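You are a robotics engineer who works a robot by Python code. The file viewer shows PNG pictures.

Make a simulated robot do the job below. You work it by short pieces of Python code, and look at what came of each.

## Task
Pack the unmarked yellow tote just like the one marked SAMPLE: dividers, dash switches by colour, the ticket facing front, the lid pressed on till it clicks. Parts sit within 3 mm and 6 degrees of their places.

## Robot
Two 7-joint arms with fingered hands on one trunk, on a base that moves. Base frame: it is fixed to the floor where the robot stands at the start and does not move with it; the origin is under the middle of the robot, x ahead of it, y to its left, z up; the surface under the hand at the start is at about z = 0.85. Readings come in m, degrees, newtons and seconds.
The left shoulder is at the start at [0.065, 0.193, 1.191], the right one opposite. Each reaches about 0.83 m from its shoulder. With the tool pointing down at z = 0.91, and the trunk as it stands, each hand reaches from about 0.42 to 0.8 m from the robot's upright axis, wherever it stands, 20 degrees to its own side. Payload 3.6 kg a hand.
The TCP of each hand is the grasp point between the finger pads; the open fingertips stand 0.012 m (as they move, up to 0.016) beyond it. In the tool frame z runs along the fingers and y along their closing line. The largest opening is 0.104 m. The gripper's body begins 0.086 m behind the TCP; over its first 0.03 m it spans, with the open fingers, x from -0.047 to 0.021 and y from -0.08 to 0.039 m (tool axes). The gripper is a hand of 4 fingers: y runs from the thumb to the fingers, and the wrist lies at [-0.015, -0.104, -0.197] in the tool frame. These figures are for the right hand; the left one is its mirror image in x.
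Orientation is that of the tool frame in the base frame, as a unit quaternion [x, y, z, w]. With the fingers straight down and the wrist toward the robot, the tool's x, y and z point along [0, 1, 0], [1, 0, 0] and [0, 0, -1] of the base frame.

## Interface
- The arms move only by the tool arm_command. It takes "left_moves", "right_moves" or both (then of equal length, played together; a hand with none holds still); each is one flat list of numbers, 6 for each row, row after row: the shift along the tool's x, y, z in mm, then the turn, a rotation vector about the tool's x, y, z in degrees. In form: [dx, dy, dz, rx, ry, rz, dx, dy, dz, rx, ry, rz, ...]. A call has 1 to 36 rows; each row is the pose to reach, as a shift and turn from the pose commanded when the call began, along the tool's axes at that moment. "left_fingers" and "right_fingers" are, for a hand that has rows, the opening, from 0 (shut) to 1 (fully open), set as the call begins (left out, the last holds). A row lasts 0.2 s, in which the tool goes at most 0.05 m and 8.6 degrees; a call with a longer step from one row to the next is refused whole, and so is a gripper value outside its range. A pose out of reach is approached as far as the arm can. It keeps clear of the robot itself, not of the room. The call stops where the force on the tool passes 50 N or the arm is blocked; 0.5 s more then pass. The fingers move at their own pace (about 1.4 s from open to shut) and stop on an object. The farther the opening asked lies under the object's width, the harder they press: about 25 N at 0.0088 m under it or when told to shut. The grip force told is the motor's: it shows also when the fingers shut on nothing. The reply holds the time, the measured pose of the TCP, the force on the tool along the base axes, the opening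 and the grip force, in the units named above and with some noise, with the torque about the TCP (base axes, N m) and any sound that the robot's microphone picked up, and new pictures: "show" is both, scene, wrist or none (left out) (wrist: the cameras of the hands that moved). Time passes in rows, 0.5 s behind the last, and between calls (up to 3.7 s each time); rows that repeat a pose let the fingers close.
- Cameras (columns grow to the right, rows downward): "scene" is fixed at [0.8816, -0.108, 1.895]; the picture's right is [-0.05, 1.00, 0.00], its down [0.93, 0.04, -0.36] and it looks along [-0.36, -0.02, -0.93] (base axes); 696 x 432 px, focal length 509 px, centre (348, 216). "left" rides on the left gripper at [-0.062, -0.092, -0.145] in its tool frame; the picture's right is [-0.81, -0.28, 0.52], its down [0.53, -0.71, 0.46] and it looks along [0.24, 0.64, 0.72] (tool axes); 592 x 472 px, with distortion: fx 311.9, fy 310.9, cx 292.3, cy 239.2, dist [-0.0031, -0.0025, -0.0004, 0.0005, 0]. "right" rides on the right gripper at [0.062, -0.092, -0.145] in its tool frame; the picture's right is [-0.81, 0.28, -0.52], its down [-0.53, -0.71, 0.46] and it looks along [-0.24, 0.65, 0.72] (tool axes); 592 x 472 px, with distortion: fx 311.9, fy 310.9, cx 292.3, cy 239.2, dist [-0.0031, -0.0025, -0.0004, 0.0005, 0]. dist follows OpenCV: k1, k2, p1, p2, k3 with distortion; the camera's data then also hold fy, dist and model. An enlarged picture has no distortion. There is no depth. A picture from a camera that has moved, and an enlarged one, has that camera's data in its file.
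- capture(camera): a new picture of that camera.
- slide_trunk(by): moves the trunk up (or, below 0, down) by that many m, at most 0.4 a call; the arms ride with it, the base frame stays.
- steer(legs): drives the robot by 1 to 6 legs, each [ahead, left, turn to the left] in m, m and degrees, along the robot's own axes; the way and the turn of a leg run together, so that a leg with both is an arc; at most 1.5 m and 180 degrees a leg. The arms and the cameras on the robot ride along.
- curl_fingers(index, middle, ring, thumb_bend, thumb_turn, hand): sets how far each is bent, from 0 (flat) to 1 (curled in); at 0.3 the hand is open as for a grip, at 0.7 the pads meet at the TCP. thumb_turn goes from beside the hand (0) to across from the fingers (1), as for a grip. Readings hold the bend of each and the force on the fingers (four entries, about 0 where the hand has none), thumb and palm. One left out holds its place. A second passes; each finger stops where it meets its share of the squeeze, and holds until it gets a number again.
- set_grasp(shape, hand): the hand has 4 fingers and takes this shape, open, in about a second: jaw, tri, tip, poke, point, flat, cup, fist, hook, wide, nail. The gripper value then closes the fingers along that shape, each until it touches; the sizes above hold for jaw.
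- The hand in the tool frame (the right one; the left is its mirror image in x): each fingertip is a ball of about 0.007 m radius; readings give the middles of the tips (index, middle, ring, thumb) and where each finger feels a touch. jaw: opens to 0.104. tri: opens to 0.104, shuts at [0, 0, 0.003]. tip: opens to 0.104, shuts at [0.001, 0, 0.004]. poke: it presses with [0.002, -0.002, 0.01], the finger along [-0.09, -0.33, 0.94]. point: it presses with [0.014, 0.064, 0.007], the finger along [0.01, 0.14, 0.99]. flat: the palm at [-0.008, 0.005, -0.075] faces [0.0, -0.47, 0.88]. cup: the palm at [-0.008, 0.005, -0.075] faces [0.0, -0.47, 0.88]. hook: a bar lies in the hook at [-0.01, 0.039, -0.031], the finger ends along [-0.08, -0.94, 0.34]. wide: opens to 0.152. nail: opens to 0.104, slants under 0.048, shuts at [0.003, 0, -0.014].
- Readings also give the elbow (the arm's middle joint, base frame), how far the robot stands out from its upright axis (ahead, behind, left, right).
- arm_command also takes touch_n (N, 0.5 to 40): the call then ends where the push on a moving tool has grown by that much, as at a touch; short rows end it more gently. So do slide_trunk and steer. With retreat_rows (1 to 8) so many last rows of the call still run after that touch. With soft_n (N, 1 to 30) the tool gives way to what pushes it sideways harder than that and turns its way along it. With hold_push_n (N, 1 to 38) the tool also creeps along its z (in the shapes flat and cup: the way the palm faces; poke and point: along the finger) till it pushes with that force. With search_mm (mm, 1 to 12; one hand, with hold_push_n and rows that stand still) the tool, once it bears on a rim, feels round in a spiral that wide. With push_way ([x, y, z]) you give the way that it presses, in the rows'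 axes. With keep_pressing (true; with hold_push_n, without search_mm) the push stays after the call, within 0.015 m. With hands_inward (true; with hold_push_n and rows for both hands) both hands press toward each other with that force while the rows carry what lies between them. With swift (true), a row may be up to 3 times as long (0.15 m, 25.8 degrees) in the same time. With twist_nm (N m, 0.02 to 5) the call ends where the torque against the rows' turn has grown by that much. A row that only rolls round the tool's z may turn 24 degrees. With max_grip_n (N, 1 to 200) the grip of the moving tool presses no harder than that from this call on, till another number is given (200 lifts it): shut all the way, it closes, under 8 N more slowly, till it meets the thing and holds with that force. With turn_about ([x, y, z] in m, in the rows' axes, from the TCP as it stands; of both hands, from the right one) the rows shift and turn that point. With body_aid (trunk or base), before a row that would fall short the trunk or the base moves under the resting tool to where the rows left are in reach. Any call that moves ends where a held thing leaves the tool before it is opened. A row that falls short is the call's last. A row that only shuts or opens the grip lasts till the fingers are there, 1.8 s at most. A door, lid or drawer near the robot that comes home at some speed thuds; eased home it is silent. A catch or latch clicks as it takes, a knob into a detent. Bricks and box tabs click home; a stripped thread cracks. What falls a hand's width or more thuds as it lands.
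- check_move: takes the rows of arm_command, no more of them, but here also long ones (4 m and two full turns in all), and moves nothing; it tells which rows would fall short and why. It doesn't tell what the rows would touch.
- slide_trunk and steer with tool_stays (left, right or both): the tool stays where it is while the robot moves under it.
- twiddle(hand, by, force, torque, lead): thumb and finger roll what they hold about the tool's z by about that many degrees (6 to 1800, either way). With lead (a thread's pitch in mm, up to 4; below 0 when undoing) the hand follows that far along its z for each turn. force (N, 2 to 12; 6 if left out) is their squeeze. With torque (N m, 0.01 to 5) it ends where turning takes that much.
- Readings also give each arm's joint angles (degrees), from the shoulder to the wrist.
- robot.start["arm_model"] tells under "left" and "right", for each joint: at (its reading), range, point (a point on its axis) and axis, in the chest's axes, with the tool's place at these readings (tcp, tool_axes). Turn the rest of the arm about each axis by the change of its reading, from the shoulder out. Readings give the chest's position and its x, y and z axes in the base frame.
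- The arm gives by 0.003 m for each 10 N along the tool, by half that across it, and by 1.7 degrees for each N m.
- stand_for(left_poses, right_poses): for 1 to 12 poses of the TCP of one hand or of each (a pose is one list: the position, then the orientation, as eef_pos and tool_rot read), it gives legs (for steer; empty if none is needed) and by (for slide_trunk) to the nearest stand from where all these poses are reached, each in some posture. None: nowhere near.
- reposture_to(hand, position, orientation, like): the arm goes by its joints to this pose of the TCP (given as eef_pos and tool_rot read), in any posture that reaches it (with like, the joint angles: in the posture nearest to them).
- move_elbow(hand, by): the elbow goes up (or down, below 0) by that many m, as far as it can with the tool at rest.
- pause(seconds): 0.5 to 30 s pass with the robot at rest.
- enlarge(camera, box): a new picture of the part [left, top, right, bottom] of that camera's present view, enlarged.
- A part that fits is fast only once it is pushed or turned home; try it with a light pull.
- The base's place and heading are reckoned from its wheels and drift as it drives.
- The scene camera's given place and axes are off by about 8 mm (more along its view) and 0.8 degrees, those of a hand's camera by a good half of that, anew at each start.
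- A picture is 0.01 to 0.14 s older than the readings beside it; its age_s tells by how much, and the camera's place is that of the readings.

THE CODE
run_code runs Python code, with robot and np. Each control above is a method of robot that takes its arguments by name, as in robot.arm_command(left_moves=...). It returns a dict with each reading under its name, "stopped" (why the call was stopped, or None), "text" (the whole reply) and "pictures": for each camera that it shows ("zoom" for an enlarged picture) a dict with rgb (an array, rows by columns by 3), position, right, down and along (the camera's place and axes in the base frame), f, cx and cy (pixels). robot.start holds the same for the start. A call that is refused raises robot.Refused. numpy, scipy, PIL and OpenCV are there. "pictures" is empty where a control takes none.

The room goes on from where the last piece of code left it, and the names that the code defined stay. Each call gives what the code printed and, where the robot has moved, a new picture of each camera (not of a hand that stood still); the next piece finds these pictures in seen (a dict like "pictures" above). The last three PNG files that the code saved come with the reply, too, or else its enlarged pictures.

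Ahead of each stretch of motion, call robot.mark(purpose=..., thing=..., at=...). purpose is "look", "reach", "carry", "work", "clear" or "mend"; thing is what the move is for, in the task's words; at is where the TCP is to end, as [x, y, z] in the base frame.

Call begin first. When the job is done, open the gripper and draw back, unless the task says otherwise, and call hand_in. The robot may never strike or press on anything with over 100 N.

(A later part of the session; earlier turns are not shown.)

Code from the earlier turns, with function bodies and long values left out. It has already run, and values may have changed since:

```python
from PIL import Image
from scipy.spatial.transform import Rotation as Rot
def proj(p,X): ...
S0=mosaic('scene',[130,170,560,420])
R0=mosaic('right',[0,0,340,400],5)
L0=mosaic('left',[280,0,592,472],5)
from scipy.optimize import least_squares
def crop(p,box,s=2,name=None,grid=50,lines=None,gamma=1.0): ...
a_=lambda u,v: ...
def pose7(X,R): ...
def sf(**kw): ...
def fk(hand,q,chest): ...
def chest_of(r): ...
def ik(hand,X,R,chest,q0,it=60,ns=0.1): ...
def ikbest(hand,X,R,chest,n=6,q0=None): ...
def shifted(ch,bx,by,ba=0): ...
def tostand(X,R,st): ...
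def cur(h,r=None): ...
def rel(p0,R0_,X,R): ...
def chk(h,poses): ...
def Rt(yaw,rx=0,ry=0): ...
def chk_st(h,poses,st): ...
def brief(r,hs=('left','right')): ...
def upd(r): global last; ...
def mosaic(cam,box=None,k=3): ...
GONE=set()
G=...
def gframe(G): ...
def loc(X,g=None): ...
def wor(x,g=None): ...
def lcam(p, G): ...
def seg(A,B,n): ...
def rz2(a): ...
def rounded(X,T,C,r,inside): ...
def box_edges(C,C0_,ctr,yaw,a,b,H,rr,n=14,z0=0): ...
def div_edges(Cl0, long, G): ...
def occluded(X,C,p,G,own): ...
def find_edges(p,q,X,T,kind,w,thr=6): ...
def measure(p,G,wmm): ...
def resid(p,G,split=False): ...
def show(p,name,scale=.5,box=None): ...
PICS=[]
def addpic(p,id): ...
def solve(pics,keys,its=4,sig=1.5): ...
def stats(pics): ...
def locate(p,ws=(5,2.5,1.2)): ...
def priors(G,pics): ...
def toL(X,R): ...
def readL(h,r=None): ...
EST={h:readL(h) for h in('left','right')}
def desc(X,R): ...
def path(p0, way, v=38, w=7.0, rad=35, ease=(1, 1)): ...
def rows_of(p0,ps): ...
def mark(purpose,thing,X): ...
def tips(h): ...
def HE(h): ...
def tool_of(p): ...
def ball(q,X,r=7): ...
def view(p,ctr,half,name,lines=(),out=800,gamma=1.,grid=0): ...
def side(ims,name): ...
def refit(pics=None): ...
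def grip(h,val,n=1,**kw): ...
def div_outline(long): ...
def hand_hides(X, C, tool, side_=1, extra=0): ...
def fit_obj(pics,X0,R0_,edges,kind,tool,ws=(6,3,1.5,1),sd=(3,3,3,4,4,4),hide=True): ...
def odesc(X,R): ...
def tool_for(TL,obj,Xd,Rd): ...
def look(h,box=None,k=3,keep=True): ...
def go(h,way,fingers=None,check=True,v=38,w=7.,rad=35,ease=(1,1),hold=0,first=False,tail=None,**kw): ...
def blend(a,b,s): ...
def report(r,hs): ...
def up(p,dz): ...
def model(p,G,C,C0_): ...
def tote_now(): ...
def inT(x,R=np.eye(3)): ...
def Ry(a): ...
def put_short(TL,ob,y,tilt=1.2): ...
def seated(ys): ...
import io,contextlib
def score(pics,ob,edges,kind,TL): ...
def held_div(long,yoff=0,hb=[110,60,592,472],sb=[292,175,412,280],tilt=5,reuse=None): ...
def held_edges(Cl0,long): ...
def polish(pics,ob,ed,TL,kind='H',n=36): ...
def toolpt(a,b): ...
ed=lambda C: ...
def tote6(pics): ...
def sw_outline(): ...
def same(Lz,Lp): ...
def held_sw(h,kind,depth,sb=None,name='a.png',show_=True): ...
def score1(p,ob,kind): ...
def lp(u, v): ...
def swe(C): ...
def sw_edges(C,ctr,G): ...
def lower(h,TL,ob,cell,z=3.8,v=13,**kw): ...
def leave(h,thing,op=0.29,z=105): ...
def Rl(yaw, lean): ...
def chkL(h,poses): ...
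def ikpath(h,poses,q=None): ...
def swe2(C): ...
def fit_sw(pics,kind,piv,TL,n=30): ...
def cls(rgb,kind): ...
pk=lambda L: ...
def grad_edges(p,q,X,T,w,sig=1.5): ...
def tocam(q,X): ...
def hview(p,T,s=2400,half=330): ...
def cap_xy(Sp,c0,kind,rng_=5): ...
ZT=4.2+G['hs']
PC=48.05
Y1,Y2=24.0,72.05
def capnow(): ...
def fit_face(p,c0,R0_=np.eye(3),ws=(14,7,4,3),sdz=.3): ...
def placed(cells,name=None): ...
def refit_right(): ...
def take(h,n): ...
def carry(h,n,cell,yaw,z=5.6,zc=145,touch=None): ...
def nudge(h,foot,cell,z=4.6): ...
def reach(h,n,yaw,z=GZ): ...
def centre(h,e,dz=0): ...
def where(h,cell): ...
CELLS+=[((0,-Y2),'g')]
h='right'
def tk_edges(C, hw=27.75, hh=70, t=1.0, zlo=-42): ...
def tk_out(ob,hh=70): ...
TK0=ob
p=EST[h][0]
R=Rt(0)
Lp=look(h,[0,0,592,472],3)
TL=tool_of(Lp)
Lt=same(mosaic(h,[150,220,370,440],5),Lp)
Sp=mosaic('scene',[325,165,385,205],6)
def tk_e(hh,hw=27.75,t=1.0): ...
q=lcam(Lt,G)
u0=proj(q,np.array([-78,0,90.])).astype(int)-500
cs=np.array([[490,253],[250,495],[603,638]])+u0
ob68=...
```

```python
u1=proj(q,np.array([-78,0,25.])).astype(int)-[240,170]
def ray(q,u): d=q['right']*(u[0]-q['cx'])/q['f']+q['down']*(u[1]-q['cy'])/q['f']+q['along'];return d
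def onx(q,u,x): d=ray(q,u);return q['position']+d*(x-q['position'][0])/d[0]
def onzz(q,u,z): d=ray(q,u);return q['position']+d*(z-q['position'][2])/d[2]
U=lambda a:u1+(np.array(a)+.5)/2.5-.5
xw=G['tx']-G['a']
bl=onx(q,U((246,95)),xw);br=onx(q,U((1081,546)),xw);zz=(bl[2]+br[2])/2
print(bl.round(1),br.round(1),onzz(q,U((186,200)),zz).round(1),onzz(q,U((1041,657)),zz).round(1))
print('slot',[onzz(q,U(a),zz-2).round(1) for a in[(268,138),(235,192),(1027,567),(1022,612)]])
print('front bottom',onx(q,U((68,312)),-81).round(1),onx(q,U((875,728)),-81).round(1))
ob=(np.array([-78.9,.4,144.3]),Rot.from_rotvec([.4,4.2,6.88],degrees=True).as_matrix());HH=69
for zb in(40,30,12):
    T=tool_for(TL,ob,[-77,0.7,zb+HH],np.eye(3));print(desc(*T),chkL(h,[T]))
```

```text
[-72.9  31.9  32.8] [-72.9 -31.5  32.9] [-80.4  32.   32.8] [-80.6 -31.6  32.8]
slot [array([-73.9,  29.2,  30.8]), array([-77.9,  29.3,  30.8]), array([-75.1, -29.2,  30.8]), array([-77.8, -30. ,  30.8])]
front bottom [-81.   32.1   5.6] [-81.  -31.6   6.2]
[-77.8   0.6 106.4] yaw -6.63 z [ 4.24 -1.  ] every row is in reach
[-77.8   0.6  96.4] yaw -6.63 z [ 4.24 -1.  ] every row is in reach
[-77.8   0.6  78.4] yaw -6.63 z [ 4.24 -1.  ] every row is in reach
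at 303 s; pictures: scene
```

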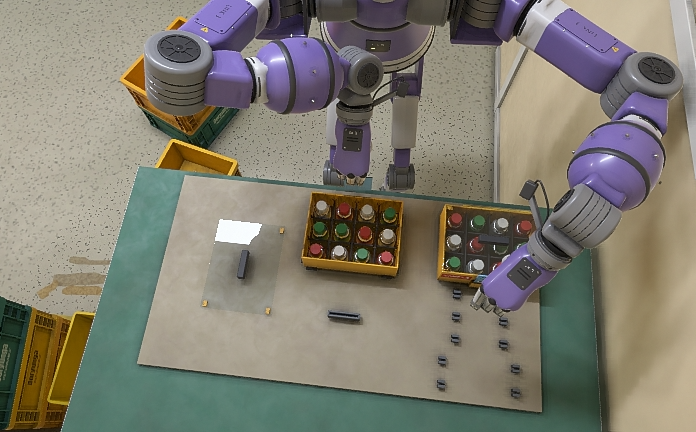

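```python
EST[h]=TL
T=tool_for(TL,ob,[-76.9,0.3,37+HH],np.eye(3));REL=((ob[0]-TL[0])@TL[1],TL[1].T@ob[1])
r=go(h,[T],v=14,w=3)
def tk_look():
    global Lt,q
    Lp=look(h,[0,0,592,472],3);TL=tool_of(Lp);print(desc(*TL),desc(*EST[h]))
    Lt=same(mosaic(h,[170,230,370,420],5),Lp);q=lcam(Lt,G)
    o0=(TL[0]+TL[1]@REL[0],TL[1]@REL[1])
    o=fit_obj([Lt],*o0,tk_e(HH),'k',TL,ws=(3,2,1.2,1),hide=False,sd=(.5,.5,.3,2,2,2))
    print('pred',o0[0].round(1),(o0[0]+o0[1]@[0,0,-HH]).round(1),'fit',o[0].round(2),Rot.from_matrix(o[1]).as_rotvec(degrees=True).round(2),'bottom',(o[0]+o[1]@[0,0,-HH]).round(1))
    mouth=np.array([[-72.9,31.9,32.8],[-72.9,-31.5,32.8],[-80.5,-31.5,32.8],[-80.5,31.9,32.8],[-72.9,31.9,32.8]])
    view(Lt,np.array([-77,0,55.]),(330,300),'a.png',tk_out(o,HH)+[mouth],1000,gamma=.8)
    return TL,o
TL,ob=tk_look()
```

```text
t 304.2 stopped: None
  right [-77.2   0.7 103. ] yaw -6.70 z [ 4.11 -0.84] F [-0.9, -0.3, 0.2] T [-0.01, 0.0, -0.01] gap 0.0 grip 9.0 [8.5, 0.1, 0.1, 0.0, 8.5, 0.0] q [132, 17, -113, 143, 57, -97, 138] elb [ 0.45 -0.34  1.27]
   right_touch [[0.0015, 0.0008, 0.0034], None, None, [0.0001, 0.0002, 0.0027]]
R90_ 69 med 0.23 in 1.00 [ 1.05  0.04 -0.12 -0.03 -0.03  0.02]
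[-77.1   0.4 102.9] yaw -6.63 z [ 4.12 -0.81] [-77.5   0.5 103.2] yaw -6.66 z [ 4.17 -0.92]
  fit [(38, 0.31, 38)] sd [0.29 0.16 0.47 0.1  0.11 0.16]
pred [-76.3   0.5 105.4] [-76.5   0.8  36.4] fit [-75.23   0.   105.09] [ 0.43  1.11 -0.15] bottom [-76.6   0.5  36.1]
at 304 s; pictures: scene, right, a.png
```

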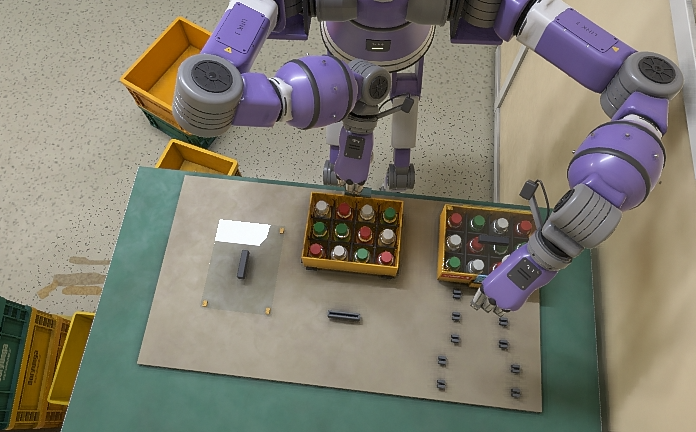

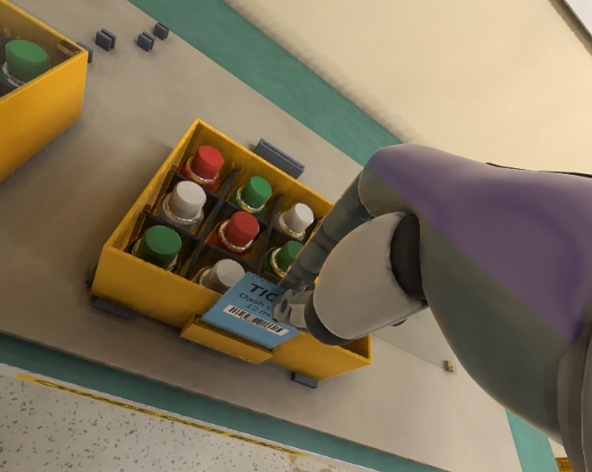

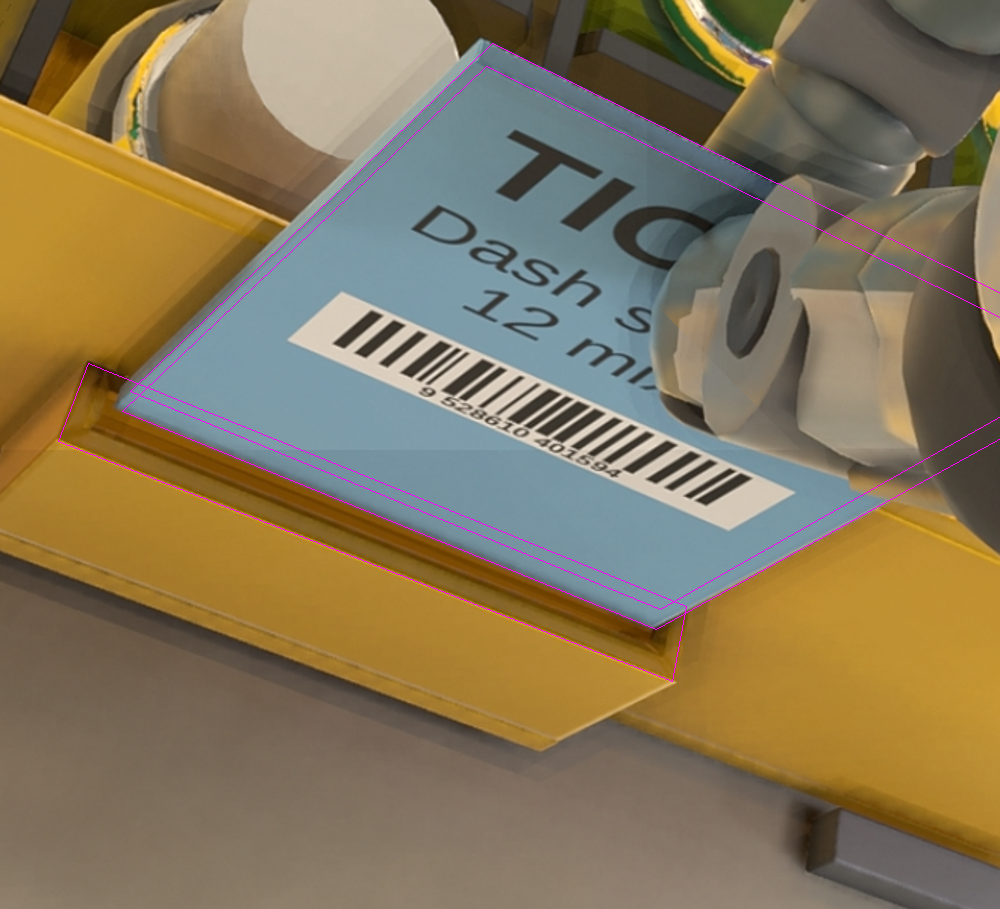

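```python
EST[h]=TL
r=go(h,[(TL[0]+[-.1,-.2,-8],TL[1]),(TL[0]+[-.8,-.2,-25.4],TL[1])],v=5,rad=3,touch_n=2.5)
REL=((ob[0]-TL[0])@TL[1],TL[1].T@ob[1])
TL,ob=tk_look()
```

```text
t 306.1 stopped: None
  right [-78.6  -0.2  79.4] yaw -6.61 z [ 4.11 -0.84] F [-0.2, 0.0, 2.5] T [0.02, 0.01, -0.01] gap 0.0 grip 9.0 [8.9, 0.1, 0.0, 0.0, 8.8, 0.0] q [129, 16, -117, 142, 52, -98, 140] elb [ 0.46 -0.33  1.25]
   right_touch [[0.0011, -0.0001, 0.0034], None, None, [0.0011, 0.0, 0.0028]]
R91_ 63 med 0.32 in 0.98 [ 1.24  0.16 -0.29 -0.02 -0.03  0.05]
[-78.3   0.2  78.1] yaw -6.60 z [ 4.14 -0.81] [-78.2   0.   78.4] yaw -6.62 z [ 4.11 -0.82]
  fit [(13, 0.08, 13)] sd [0.62 0.43 0.43 0.92 1.75 1.05]
pred [-76.4  -0.2  80.3] [-77.8   0.3  11.3] fit [-76.53  -0.34  80.29] [ 0.09 -0.15 -0.09] bottom [-76.4  -0.2  11.3]
at 306 s; pictures: scene, right, a.png
```

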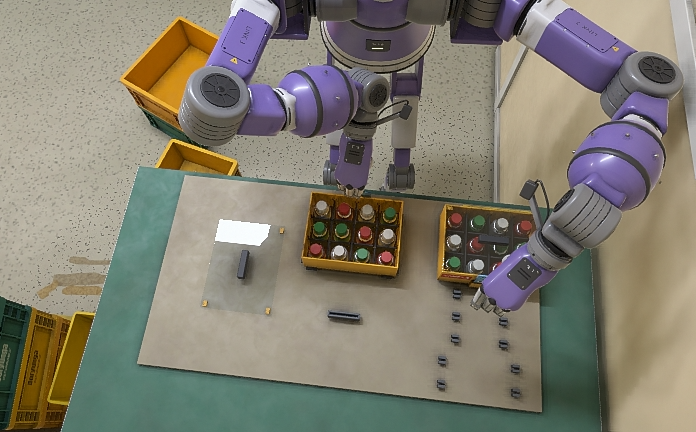

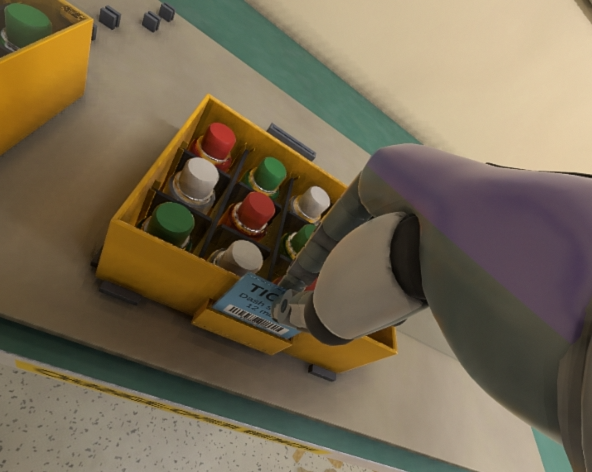

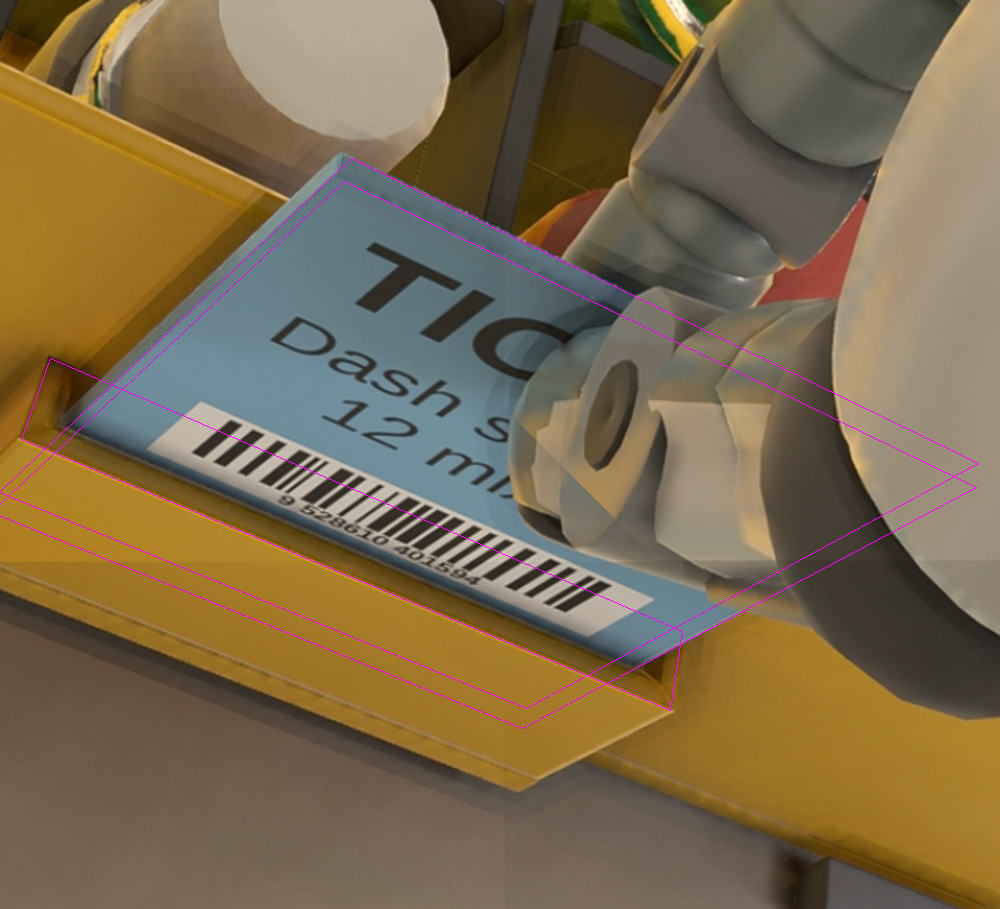

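```python
Sp=mosaic('scene',[190,205,300,325],6)
Ss=mosaic('scene',[425,195,555,295],6)
crop(Sp,(0,0,660,720),1.5,'a.png',grid=50,gamma=1.)
crop(S0,tuple(int(v) for v in np.r_[proj(lcam(S0,G),np.array([0,283,50.]))-[190,160],proj(lcam(S0,G),np.array([0,283,50.]))+[190,160]]),3,'b.png',grid=50)
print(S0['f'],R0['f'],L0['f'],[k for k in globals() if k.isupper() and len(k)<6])
```

```text
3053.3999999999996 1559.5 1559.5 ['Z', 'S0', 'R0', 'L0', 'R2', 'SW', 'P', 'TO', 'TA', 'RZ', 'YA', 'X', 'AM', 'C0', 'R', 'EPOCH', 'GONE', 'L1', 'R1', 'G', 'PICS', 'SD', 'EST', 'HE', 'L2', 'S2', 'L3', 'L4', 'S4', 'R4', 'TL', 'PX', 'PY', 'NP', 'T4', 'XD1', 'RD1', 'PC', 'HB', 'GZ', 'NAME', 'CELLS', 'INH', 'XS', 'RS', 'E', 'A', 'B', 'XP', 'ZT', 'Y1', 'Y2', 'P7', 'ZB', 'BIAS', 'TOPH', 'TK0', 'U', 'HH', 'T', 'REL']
at 306 s; pictures: a.png, b.png
```

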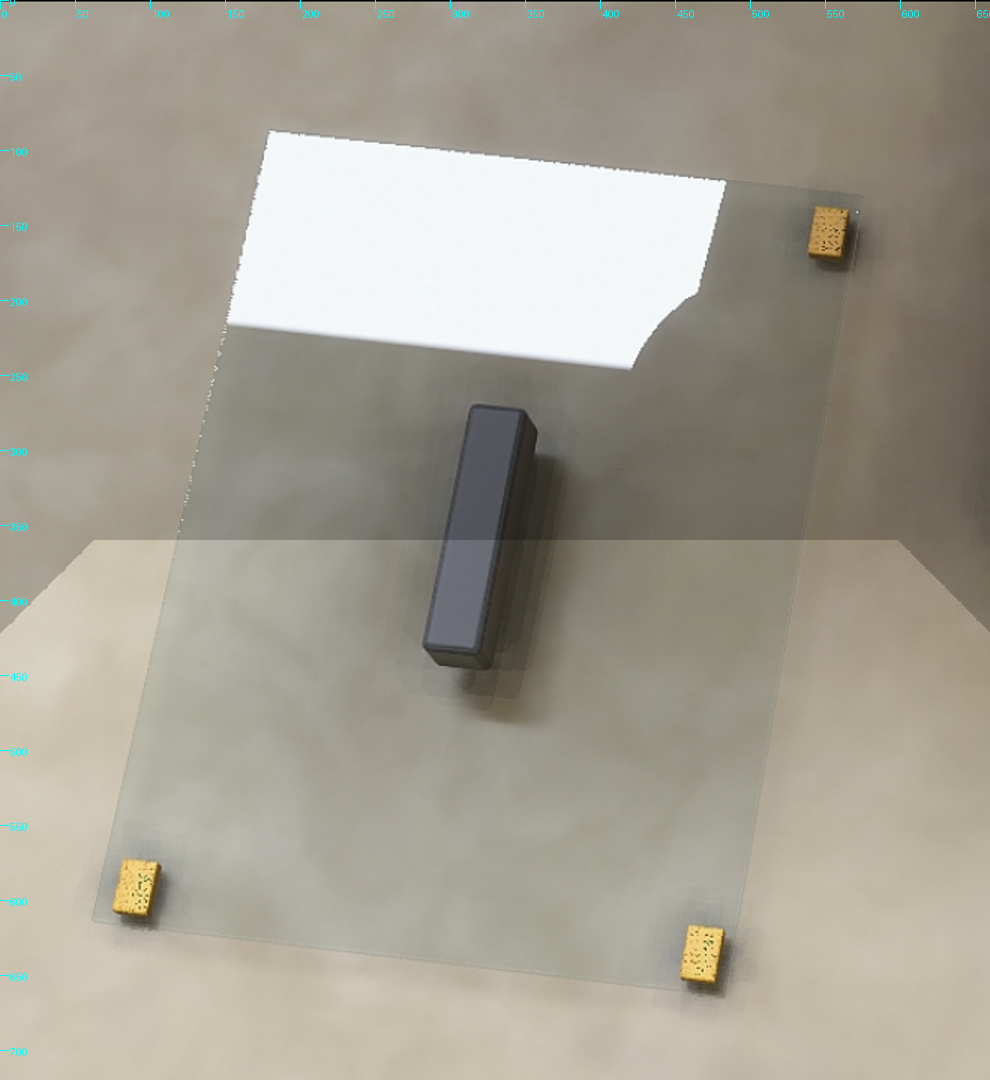

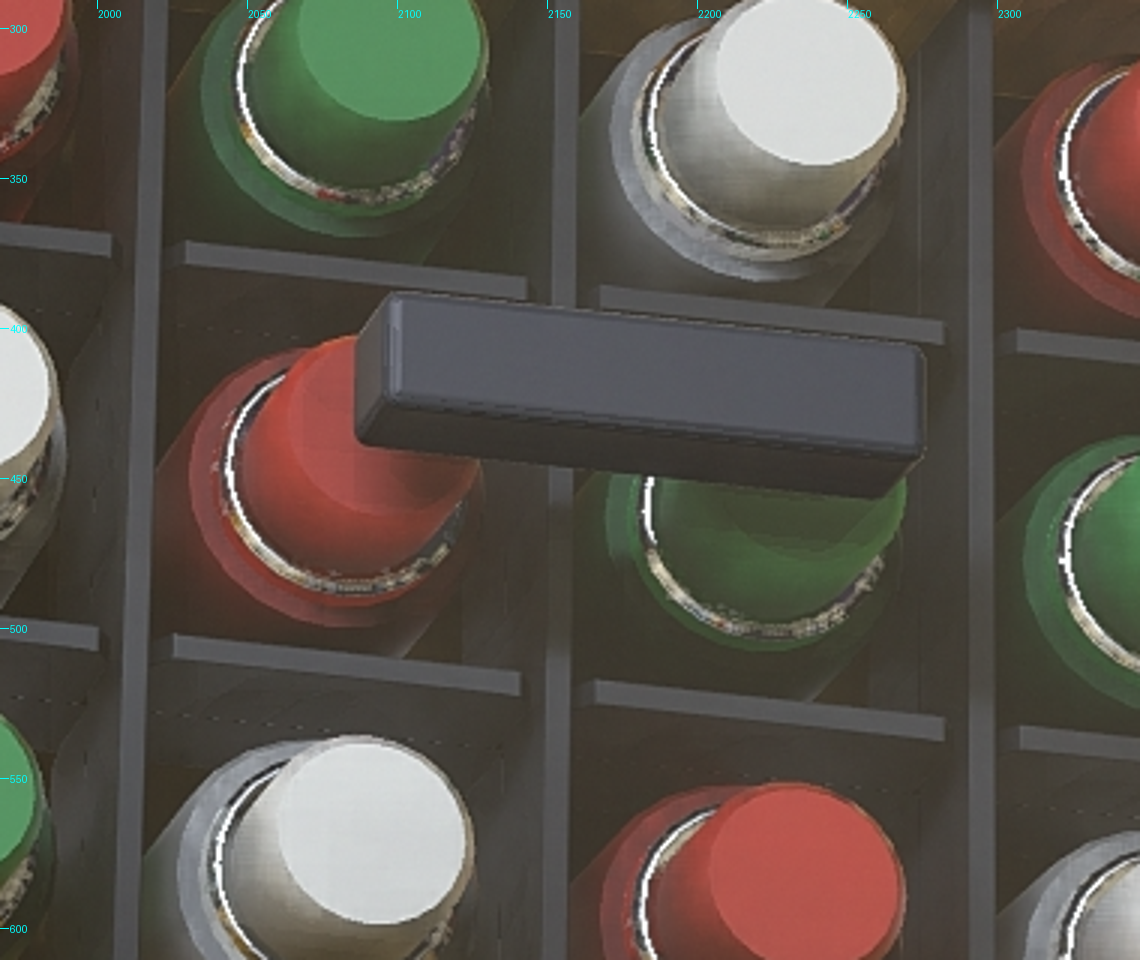

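```python
qs=lcam(Sp,G)
V=lambda a:(np.array(a)+.5)/1.5-.5
for z in(6,8):
    C=[onzz(qs,V(a),z) for a in[(269,130),(861,194),(92,921)]];print(z,np.round(C,1))
    print(' pads',np.round([onzz(qs,V(a),z) for a in[(816,206),(850,209),(842,256),(808,252),(124,859),(159,862),(147,911),(113,908),(690,925),(724,929),(715,979),(681,976)]],1).tolist())
for z in(22,24,26):
    print(z,np.round([onzz(qs,V(a),z) for a in[(470,404),(524,409),(482,653),(422,648)]],1).tolist())
print('foot',np.round([onzz(qs,V(a),8) for a in[(538,432),(491,671),(436,666)]],1).tolist())
ims=[view(S0,np.array([0,283,50.]),(340,300),None,[],800),view(L0,np.array([0,283,50.]),(400,350),None,[],700)]
side(ims,'a.png')
view(R0,np.array([88,-222,10.]),(600,500),'b.png',[],1100)
print(len(PICS),[p.get('id') for p in PICS][:20])
```

```text
6 [[  -9.4 -295.7    6. ]
 [  -9.2 -149.3    6. ]
 [ 185.7 -296.3    6. ]]
 pads [[-4.9, -159.6, 6.0], [-5.0, -151.3, 6.0], [7.1, -151.3, 6.0], [7.0, -159.6, 6.0], [170.9, -292.1, 6.0], [170.6, -284.0, 6.0], [182.1, -284.3, 6.0], [182.3, -292.2, 6.0], [171.2, -160.1, 6.0], [171.2, -152.2, 6.0], [182.7, -152.3, 6.0], [182.9, -160.1, 6.0]]
8 [[  -8.7 -295.1    8. ]
 [  -8.5 -148.9    8. ]
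 [ 186.1 -295.7    8. ]]
 pads [[-4.2, -159.3, 8.0], [-4.3, -151.0, 8.0], [7.8, -151.0, 8.0], [7.7, -159.3, 8.0], [171.2, -291.5, 8.0], [171.0, -283.4, 8.0], [182.4, -283.7, 8.0], [182.6, -291.6, 8.0], [171.6, -159.7, 8.0], [171.6, -151.8, 8.0], [183.1, -151.9, 8.0], [183.3, -159.7, 8.0]]
22 [[58.7, -229.5, 22.0], [58.5, -216.7, 22.0], [117.4, -215.5, 22.0], [117.8, -229.4, 22.0]]
24 [[59.2, -229.0, 24.0], [59.0, -216.2, 24.0], [117.9, -215.0, 24.0], [118.3, -228.9, 24.0]]
26 [[59.8, -228.5, 26.0], [59.6, -215.7, 26.0], [118.4, -214.5, 26.0], [118.8, -228.4, 26.0]]
foot [[59.7, -215.7, 8.0], [118.2, -216.0, 8.0], [118.5, -228.9, 8.0]]
95 ['S0_', 'R0_', 'L0_', 'L1_', 'R1_', 'L2_', 'L3_', 'L4_', 'R4_', 'L6_', 'L7_', 'L8_', 'L9_', 'R10_', 'L11_', 'L12_', 'L13_', 'R14_', 'L15_', 'L16_']
at 306 s; pictures: a.png, b.png
```

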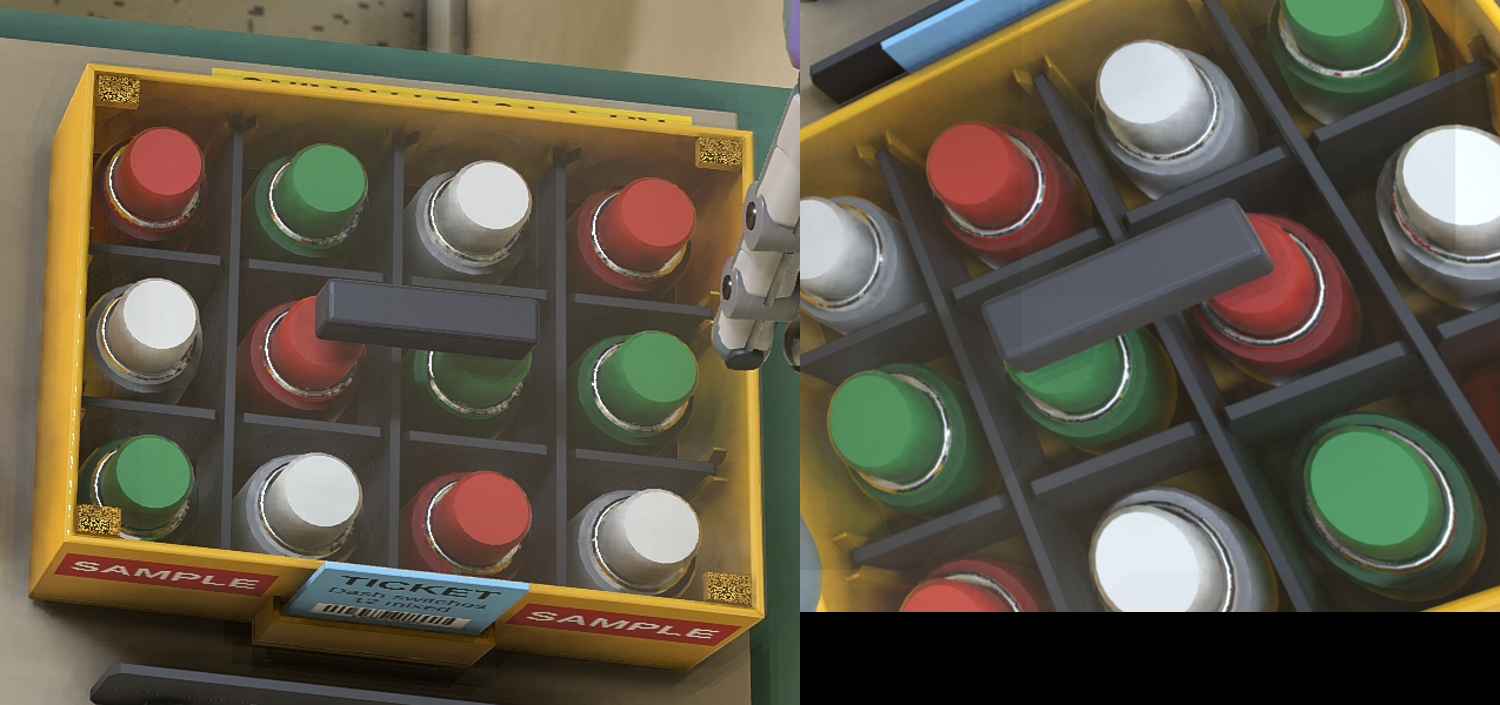

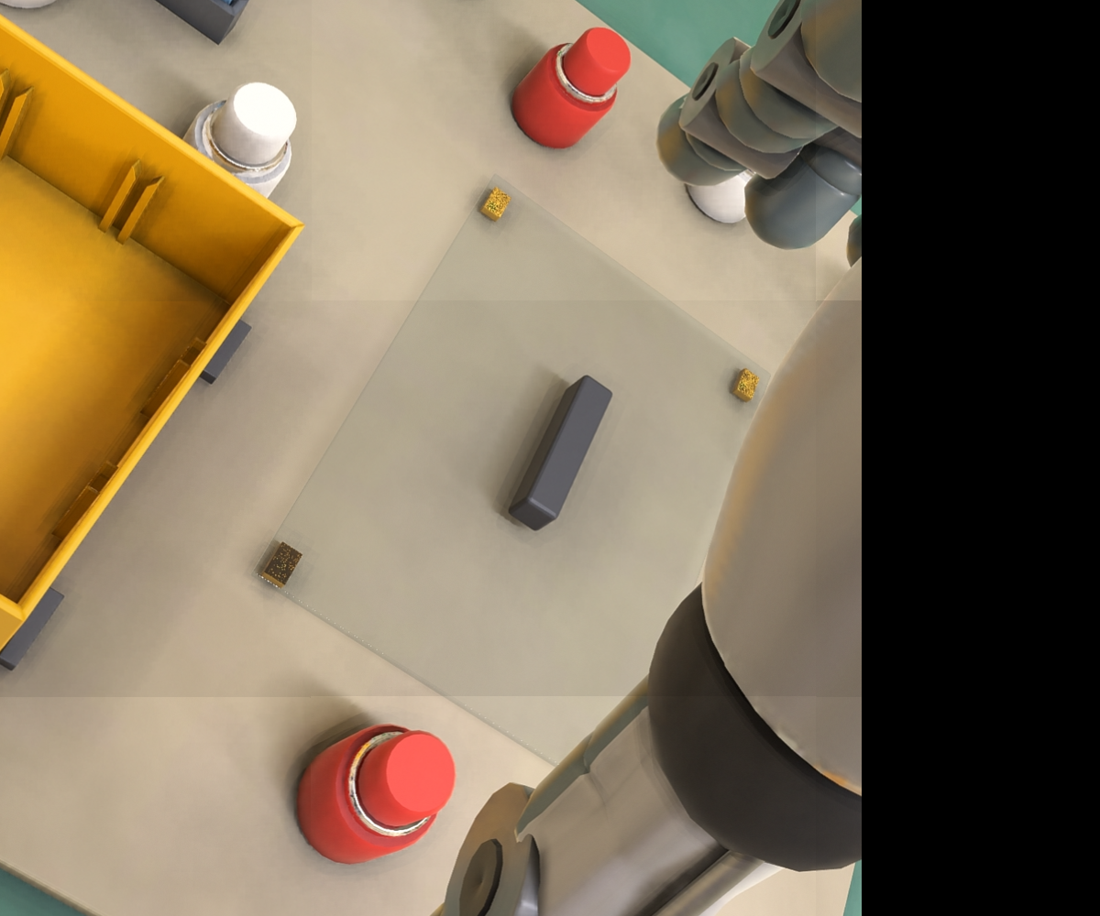

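```python
LC=np.array([88.6,-222.3,0.])
p=EST[h][0]
way=[(p+[0,0,34],EST[h][1]),(np.array([20,-130,118.]),Rt(45)),(LC+[0,0,70],Rt(90)),(LC+[0,0,20],Rt(90)),(LC+[0,0,125],Rt(90)),(np.array([50,-110,125.]),Rt(45)),(np.array([3,0,115.]),Rt(0)),(np.array([1,0,78.]),Rt(0))]
print(robot.check_move(right_moves=rows_of(EST[h],way))['text'][:600])
```

```text
right hand would fall short: row 2 (row 2: joint 4 at its end (1 is at the shoulder); short by 0.156 m and 49.0 degrees; another posture of the arm reaches the last pose; with body_aid the robot looks for a place from which the rows are in reach)
right fingertips at the last pose, as now bent (base frame): [[0.532, -0.115, 0.933], [0.524, -0.124, 0.996], [0.521, -0.141, 1.003], [0.52, -0.116, 0.935]]
at 306 s; pictures: scene
```

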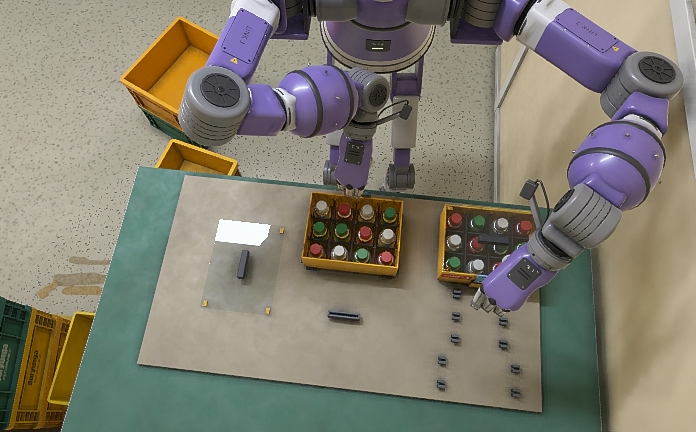

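```python
def tryw(way): return robot.check_move(right_moves=rows_of(EST[h],way))['text'].split('\n')[0][:260]
end=[(LC+[0,0,70],Rt(90)),(LC+[0,0,20],Rt(90)),(LC+[0,0,125],Rt(90)),(np.array([50,-110,125.]),Rt(45)),(np.array([3,0,115.]),Rt(0)),(np.array([1,0,78.]),Rt(0))]
for mid in [[(np.array([20,-40,118.]),Rt(10))],[(np.array([20,-40,118.]),Rt(20)),(np.array([80,-150,112.]),Rt(60))],[(np.array([10,-30,118.]),Rt(25))],[(np.array([40,-80,118.]),Rt(40))]]:
    print(tryw([(p+[0,0,30],EST[h][1])]+mid+end))
print(robot.start['arm_model']['right'])
```

```text
every row is in reach
every row is in reach
every row is in reach
every row is in reach
{'at': [22.9, 117.93, 30.32, 128.8, -81.14, 66.77, -126.63], 'range': [[-66.0, 170.0], [-23.0, 147.0], [-147.0, 147.0], [2.0, 144.0], [-164.0, 164.0], [-115.0, 115.0], [-172.0, 172.0]], 'point': [[0.02, -0.1246, 0.0], [0.02, -0.1926, 0.0], [0.0029, -0.2753, 0.0404], [-0.0187, -0.4614, 0.1564], [0.0437, -0.4091, 0.2085], [0.1609, -0.2646, 0.2696], [0.21, -0.2646, 0.2448]], 'axis': [[0.0, -1.0, 0.0], [-0.9212, 0.0, -0.3891], [-0.1822, -0.8835, 0.4314], [-0.7618, 0.4043, 0.5061], [0.5986, 0.7379, 0.3116], [-0.362, 0.5962, -0.7166], [0.8927, 0.0005, -0.4506]], 'slides': [False, False, False, False, False, False, False], 'tcp': [0.3417, -0.2495, 0.1388], 'tool_axes': [[-0.0007, 1.0, -0.0003], [0.8971, 0.0008, 0.4418], [0.4418, 0.0, -0.8971]]}
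at 306 s; pictures: scene
```

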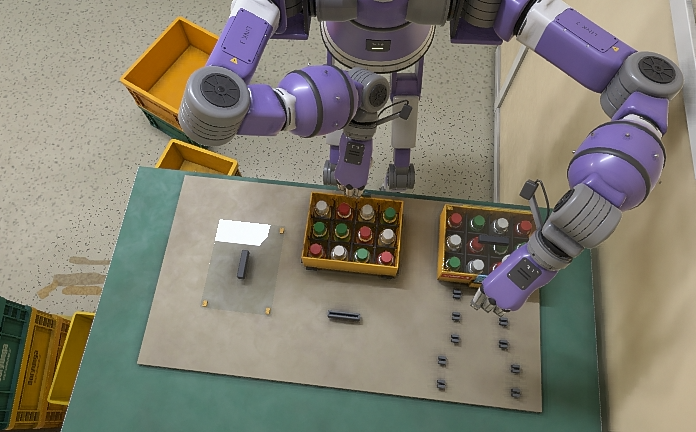

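```python
EST[h]=TL;p=TL[0]
mark('clear','ticket',p+[0,0,32])
r=go(h,[(p+[0,0,26],TL[1])],fingers=.2,first=True,v=20,ease=(1,0))
mark('reach','lid',LC+[0,0,20])
r=go(h,[(p+[8,-2,42],TL[1]),(np.array([40,-80,118.]),Rt(40)),(LC+[0,0,70],Rt(90))],v=40,w=8,rad=45,ease=(0,1))
r=upd(robot.set_grasp(shape='tri',hand=h));tips(h)
Lp=look(h,[0,0,592,472],3);TL=tool_of(Lp);print(desc(*TL),desc(*EST[h]))
Image.fromarray(Lp['rgb']).resize((1184,944)).save('a.png')
im,offs=placed(CELLS,'b.png')
```

```text
t 308.4 stopped: None
  right [-78.7   0.6 103.8] yaw -6.61 z [ 4.11 -0.84] F [-0.1, -0.2, 0.1] T [-0.02, 0.0, 0.05] gap 0.0231 grip 0.1 [0.0, 0.0, 0.0, 0.0, 0.1, 0.1] q [133, 17, -113, 143, 58, -97, 138] elb [ 0.45 -0.33  1.27]
t 311.4 stopped: None
  right [  87.8 -222.4   70.7] yaw 90.06 z [0.11 0.12] F [-0.2, 0.4, -0.4] T [0.03, 0.02, 0.0] gap 0.0231 grip 0.0 [0.0, 0.0, 0.0, 0.0, 0.1, 0.0] q [118, 60, -105, 82, 130, -64, -77] elb [ 0.34 -0.53  1.19]
right tri [[8.2, 54.5, 3.9], [-9.2, 51.6, 4.2], [-24.5, -6.4, -54.6], [0.1, -59.0, 2.1]] [0.32, 0.35, 0.95, 0.34, 0.97]
R92_ 65 med 0.21 in 0.98 [ 0.81 -0.84 -0.33 -0.12 -0.02 -0.07]
[  87.9 -223.2   70.6] yaw 89.88 z [ 0.15 -0.19] [  88.2 -222.4   70.3] yaw 90.03 z [0.06 0.06]
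tote [np.float64(0.67), np.float64(0.71), np.float64(0.08)] 26 0.25
   r (0, 24.0) off 0.8 0.9 score 59
   g (48.05, 24.0) off 0.8 -0.6 score 59
   g (-48.05, 72.05) off 0.9 0.6 score 56
   w (0, 72.05) off 1.0 -0.3 score 52
   r (48.05, 72.05) off 2.2 0.8 score 59
   r (-48.05, -24.0) off 0.7 -0.9 score 60
   w (48.05, -24.0) off -0.4 -0.3 score 53
   w (-48.05, 24.0) off -0.1 -0.1 score 55
   g (0, -24.0) off -0.9 -0.6 score 59
   r (48.05, -72.05) off 1.5 -0.3 score 60
   w (-48.05, -72.05) off 1.0 -0.6 score 58
   g (0, -72.05) off 1.2 0.6 score 60
at 315 s; pictures: scene, right, a.png, b.png
```

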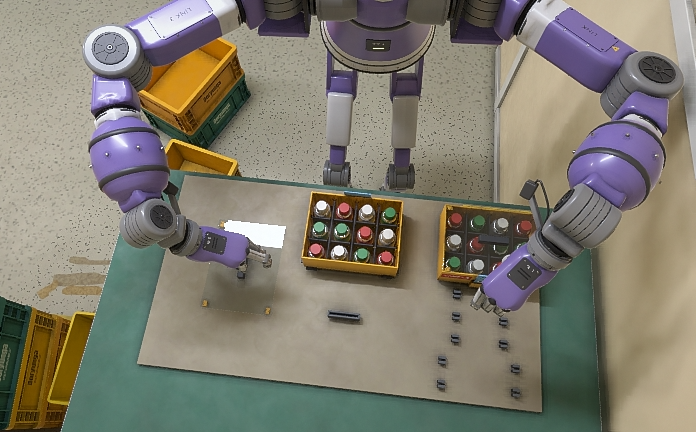

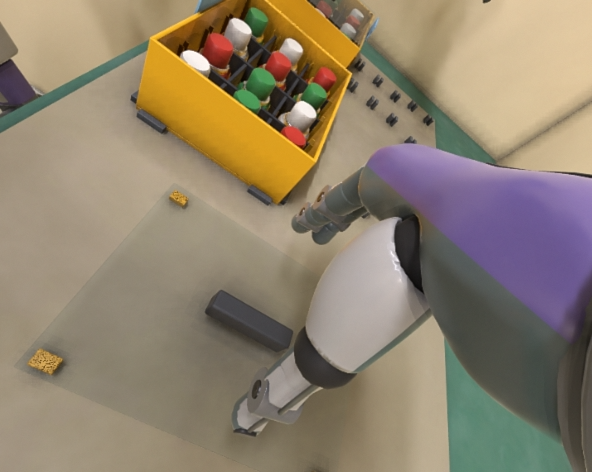

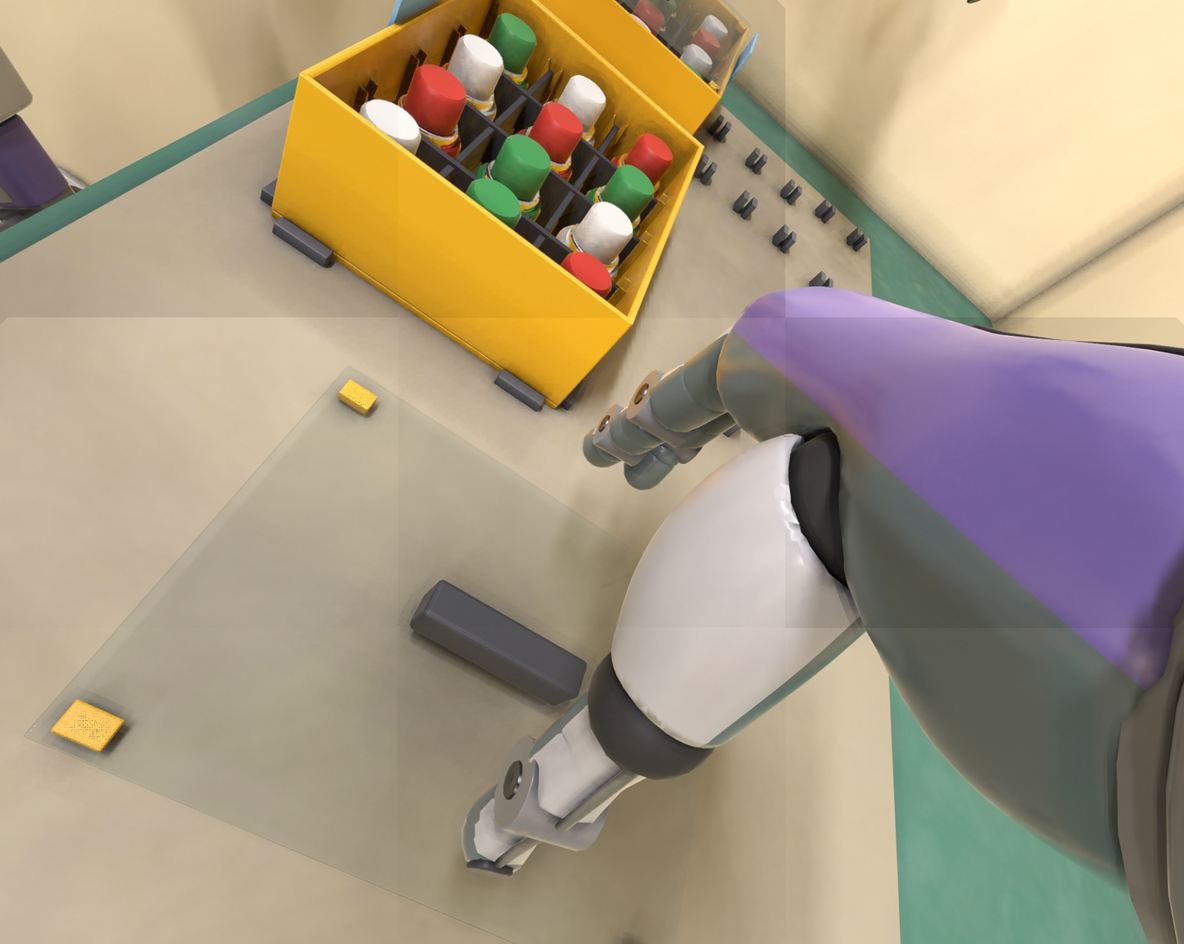

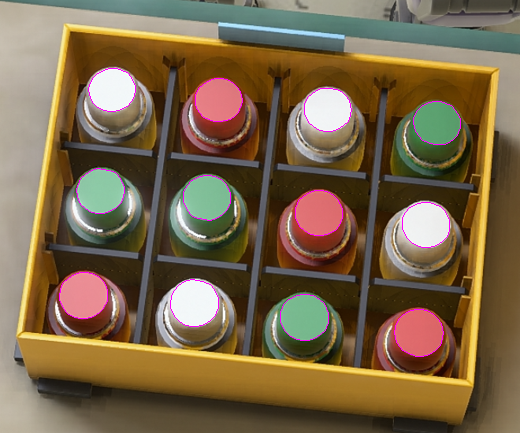

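```python
for P_ in PICS[-4:]:
    print(P_['id'])
    for cell in[(PC,Y2),(0,Y2),(PC,Y1)]:
        c0=inT([cell[0],cell[1],ZT])[0]+np.r_[offs[cell],0]
        with contextlib.redirect_stdout(io.StringIO()) as f_: f,ol=fit_face(P_,c0,ws=(4,3,2),sdz=.05)
        print('   ',cell,(f-inT([cell[0],cell[1],ZT])[0]).round(2),f_.getvalue()[-9:-1])
EST[h]=TL;Lh=Lp
La=same(mosaic(h,[0,335,80,390],6),Lp);Lb=same(mosaic(h,[150,175,210,220],6),Lp);Lc=same(mosaic(h,[195,280,305,365],6),Lp)
side([crop(La,(0,0,480,330),2,None,grid=50,gamma=1.2),crop(Lb,(0,0,360,270),2,None,grid=50)],'a.png');crop(Lc,(0,0,660,510),1.5,'b.png',gamma=.7)
```

```text
R89_
    (48.05, 72.05) [1.55 0.43 0.  ] 50 of 60
    (0, 72.05) [ 0.47 -0.26  0.  ] 51 of 60
    (48.05, 24.0) [ 0.12 -0.98  0.  ] 49 of 60
R90_
    (48.05, 72.05) [1.7  0.68 0.  ] 56 of 60
    (0, 72.05) [ 0.46 -0.23  0.  ] 55 of 60
    (48.05, 24.0) [ 0.05 -0.97  0.  ] 49 of 60
R91_
    (48.05, 72.05) [1.71 0.68 0.  ] 58 of 60
    (0, 72.05) [ 0.4  -0.21  0.  ] 56 of 60
    (48.05, 24.0) [ 0.1 -0.9  0. ] 52 of 60
R92_
    (48.05, 72.05) [ 1.86  0.55 -0.  ] 59 of 60
    (0, 72.05) [ 0.72 -0.56  0.  ] 57 of 60
    (48.05, 24.0) [ 0.29 -0.91  0.  ] 55 of 60
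at 318 s; pictures: a.png, b.png
```

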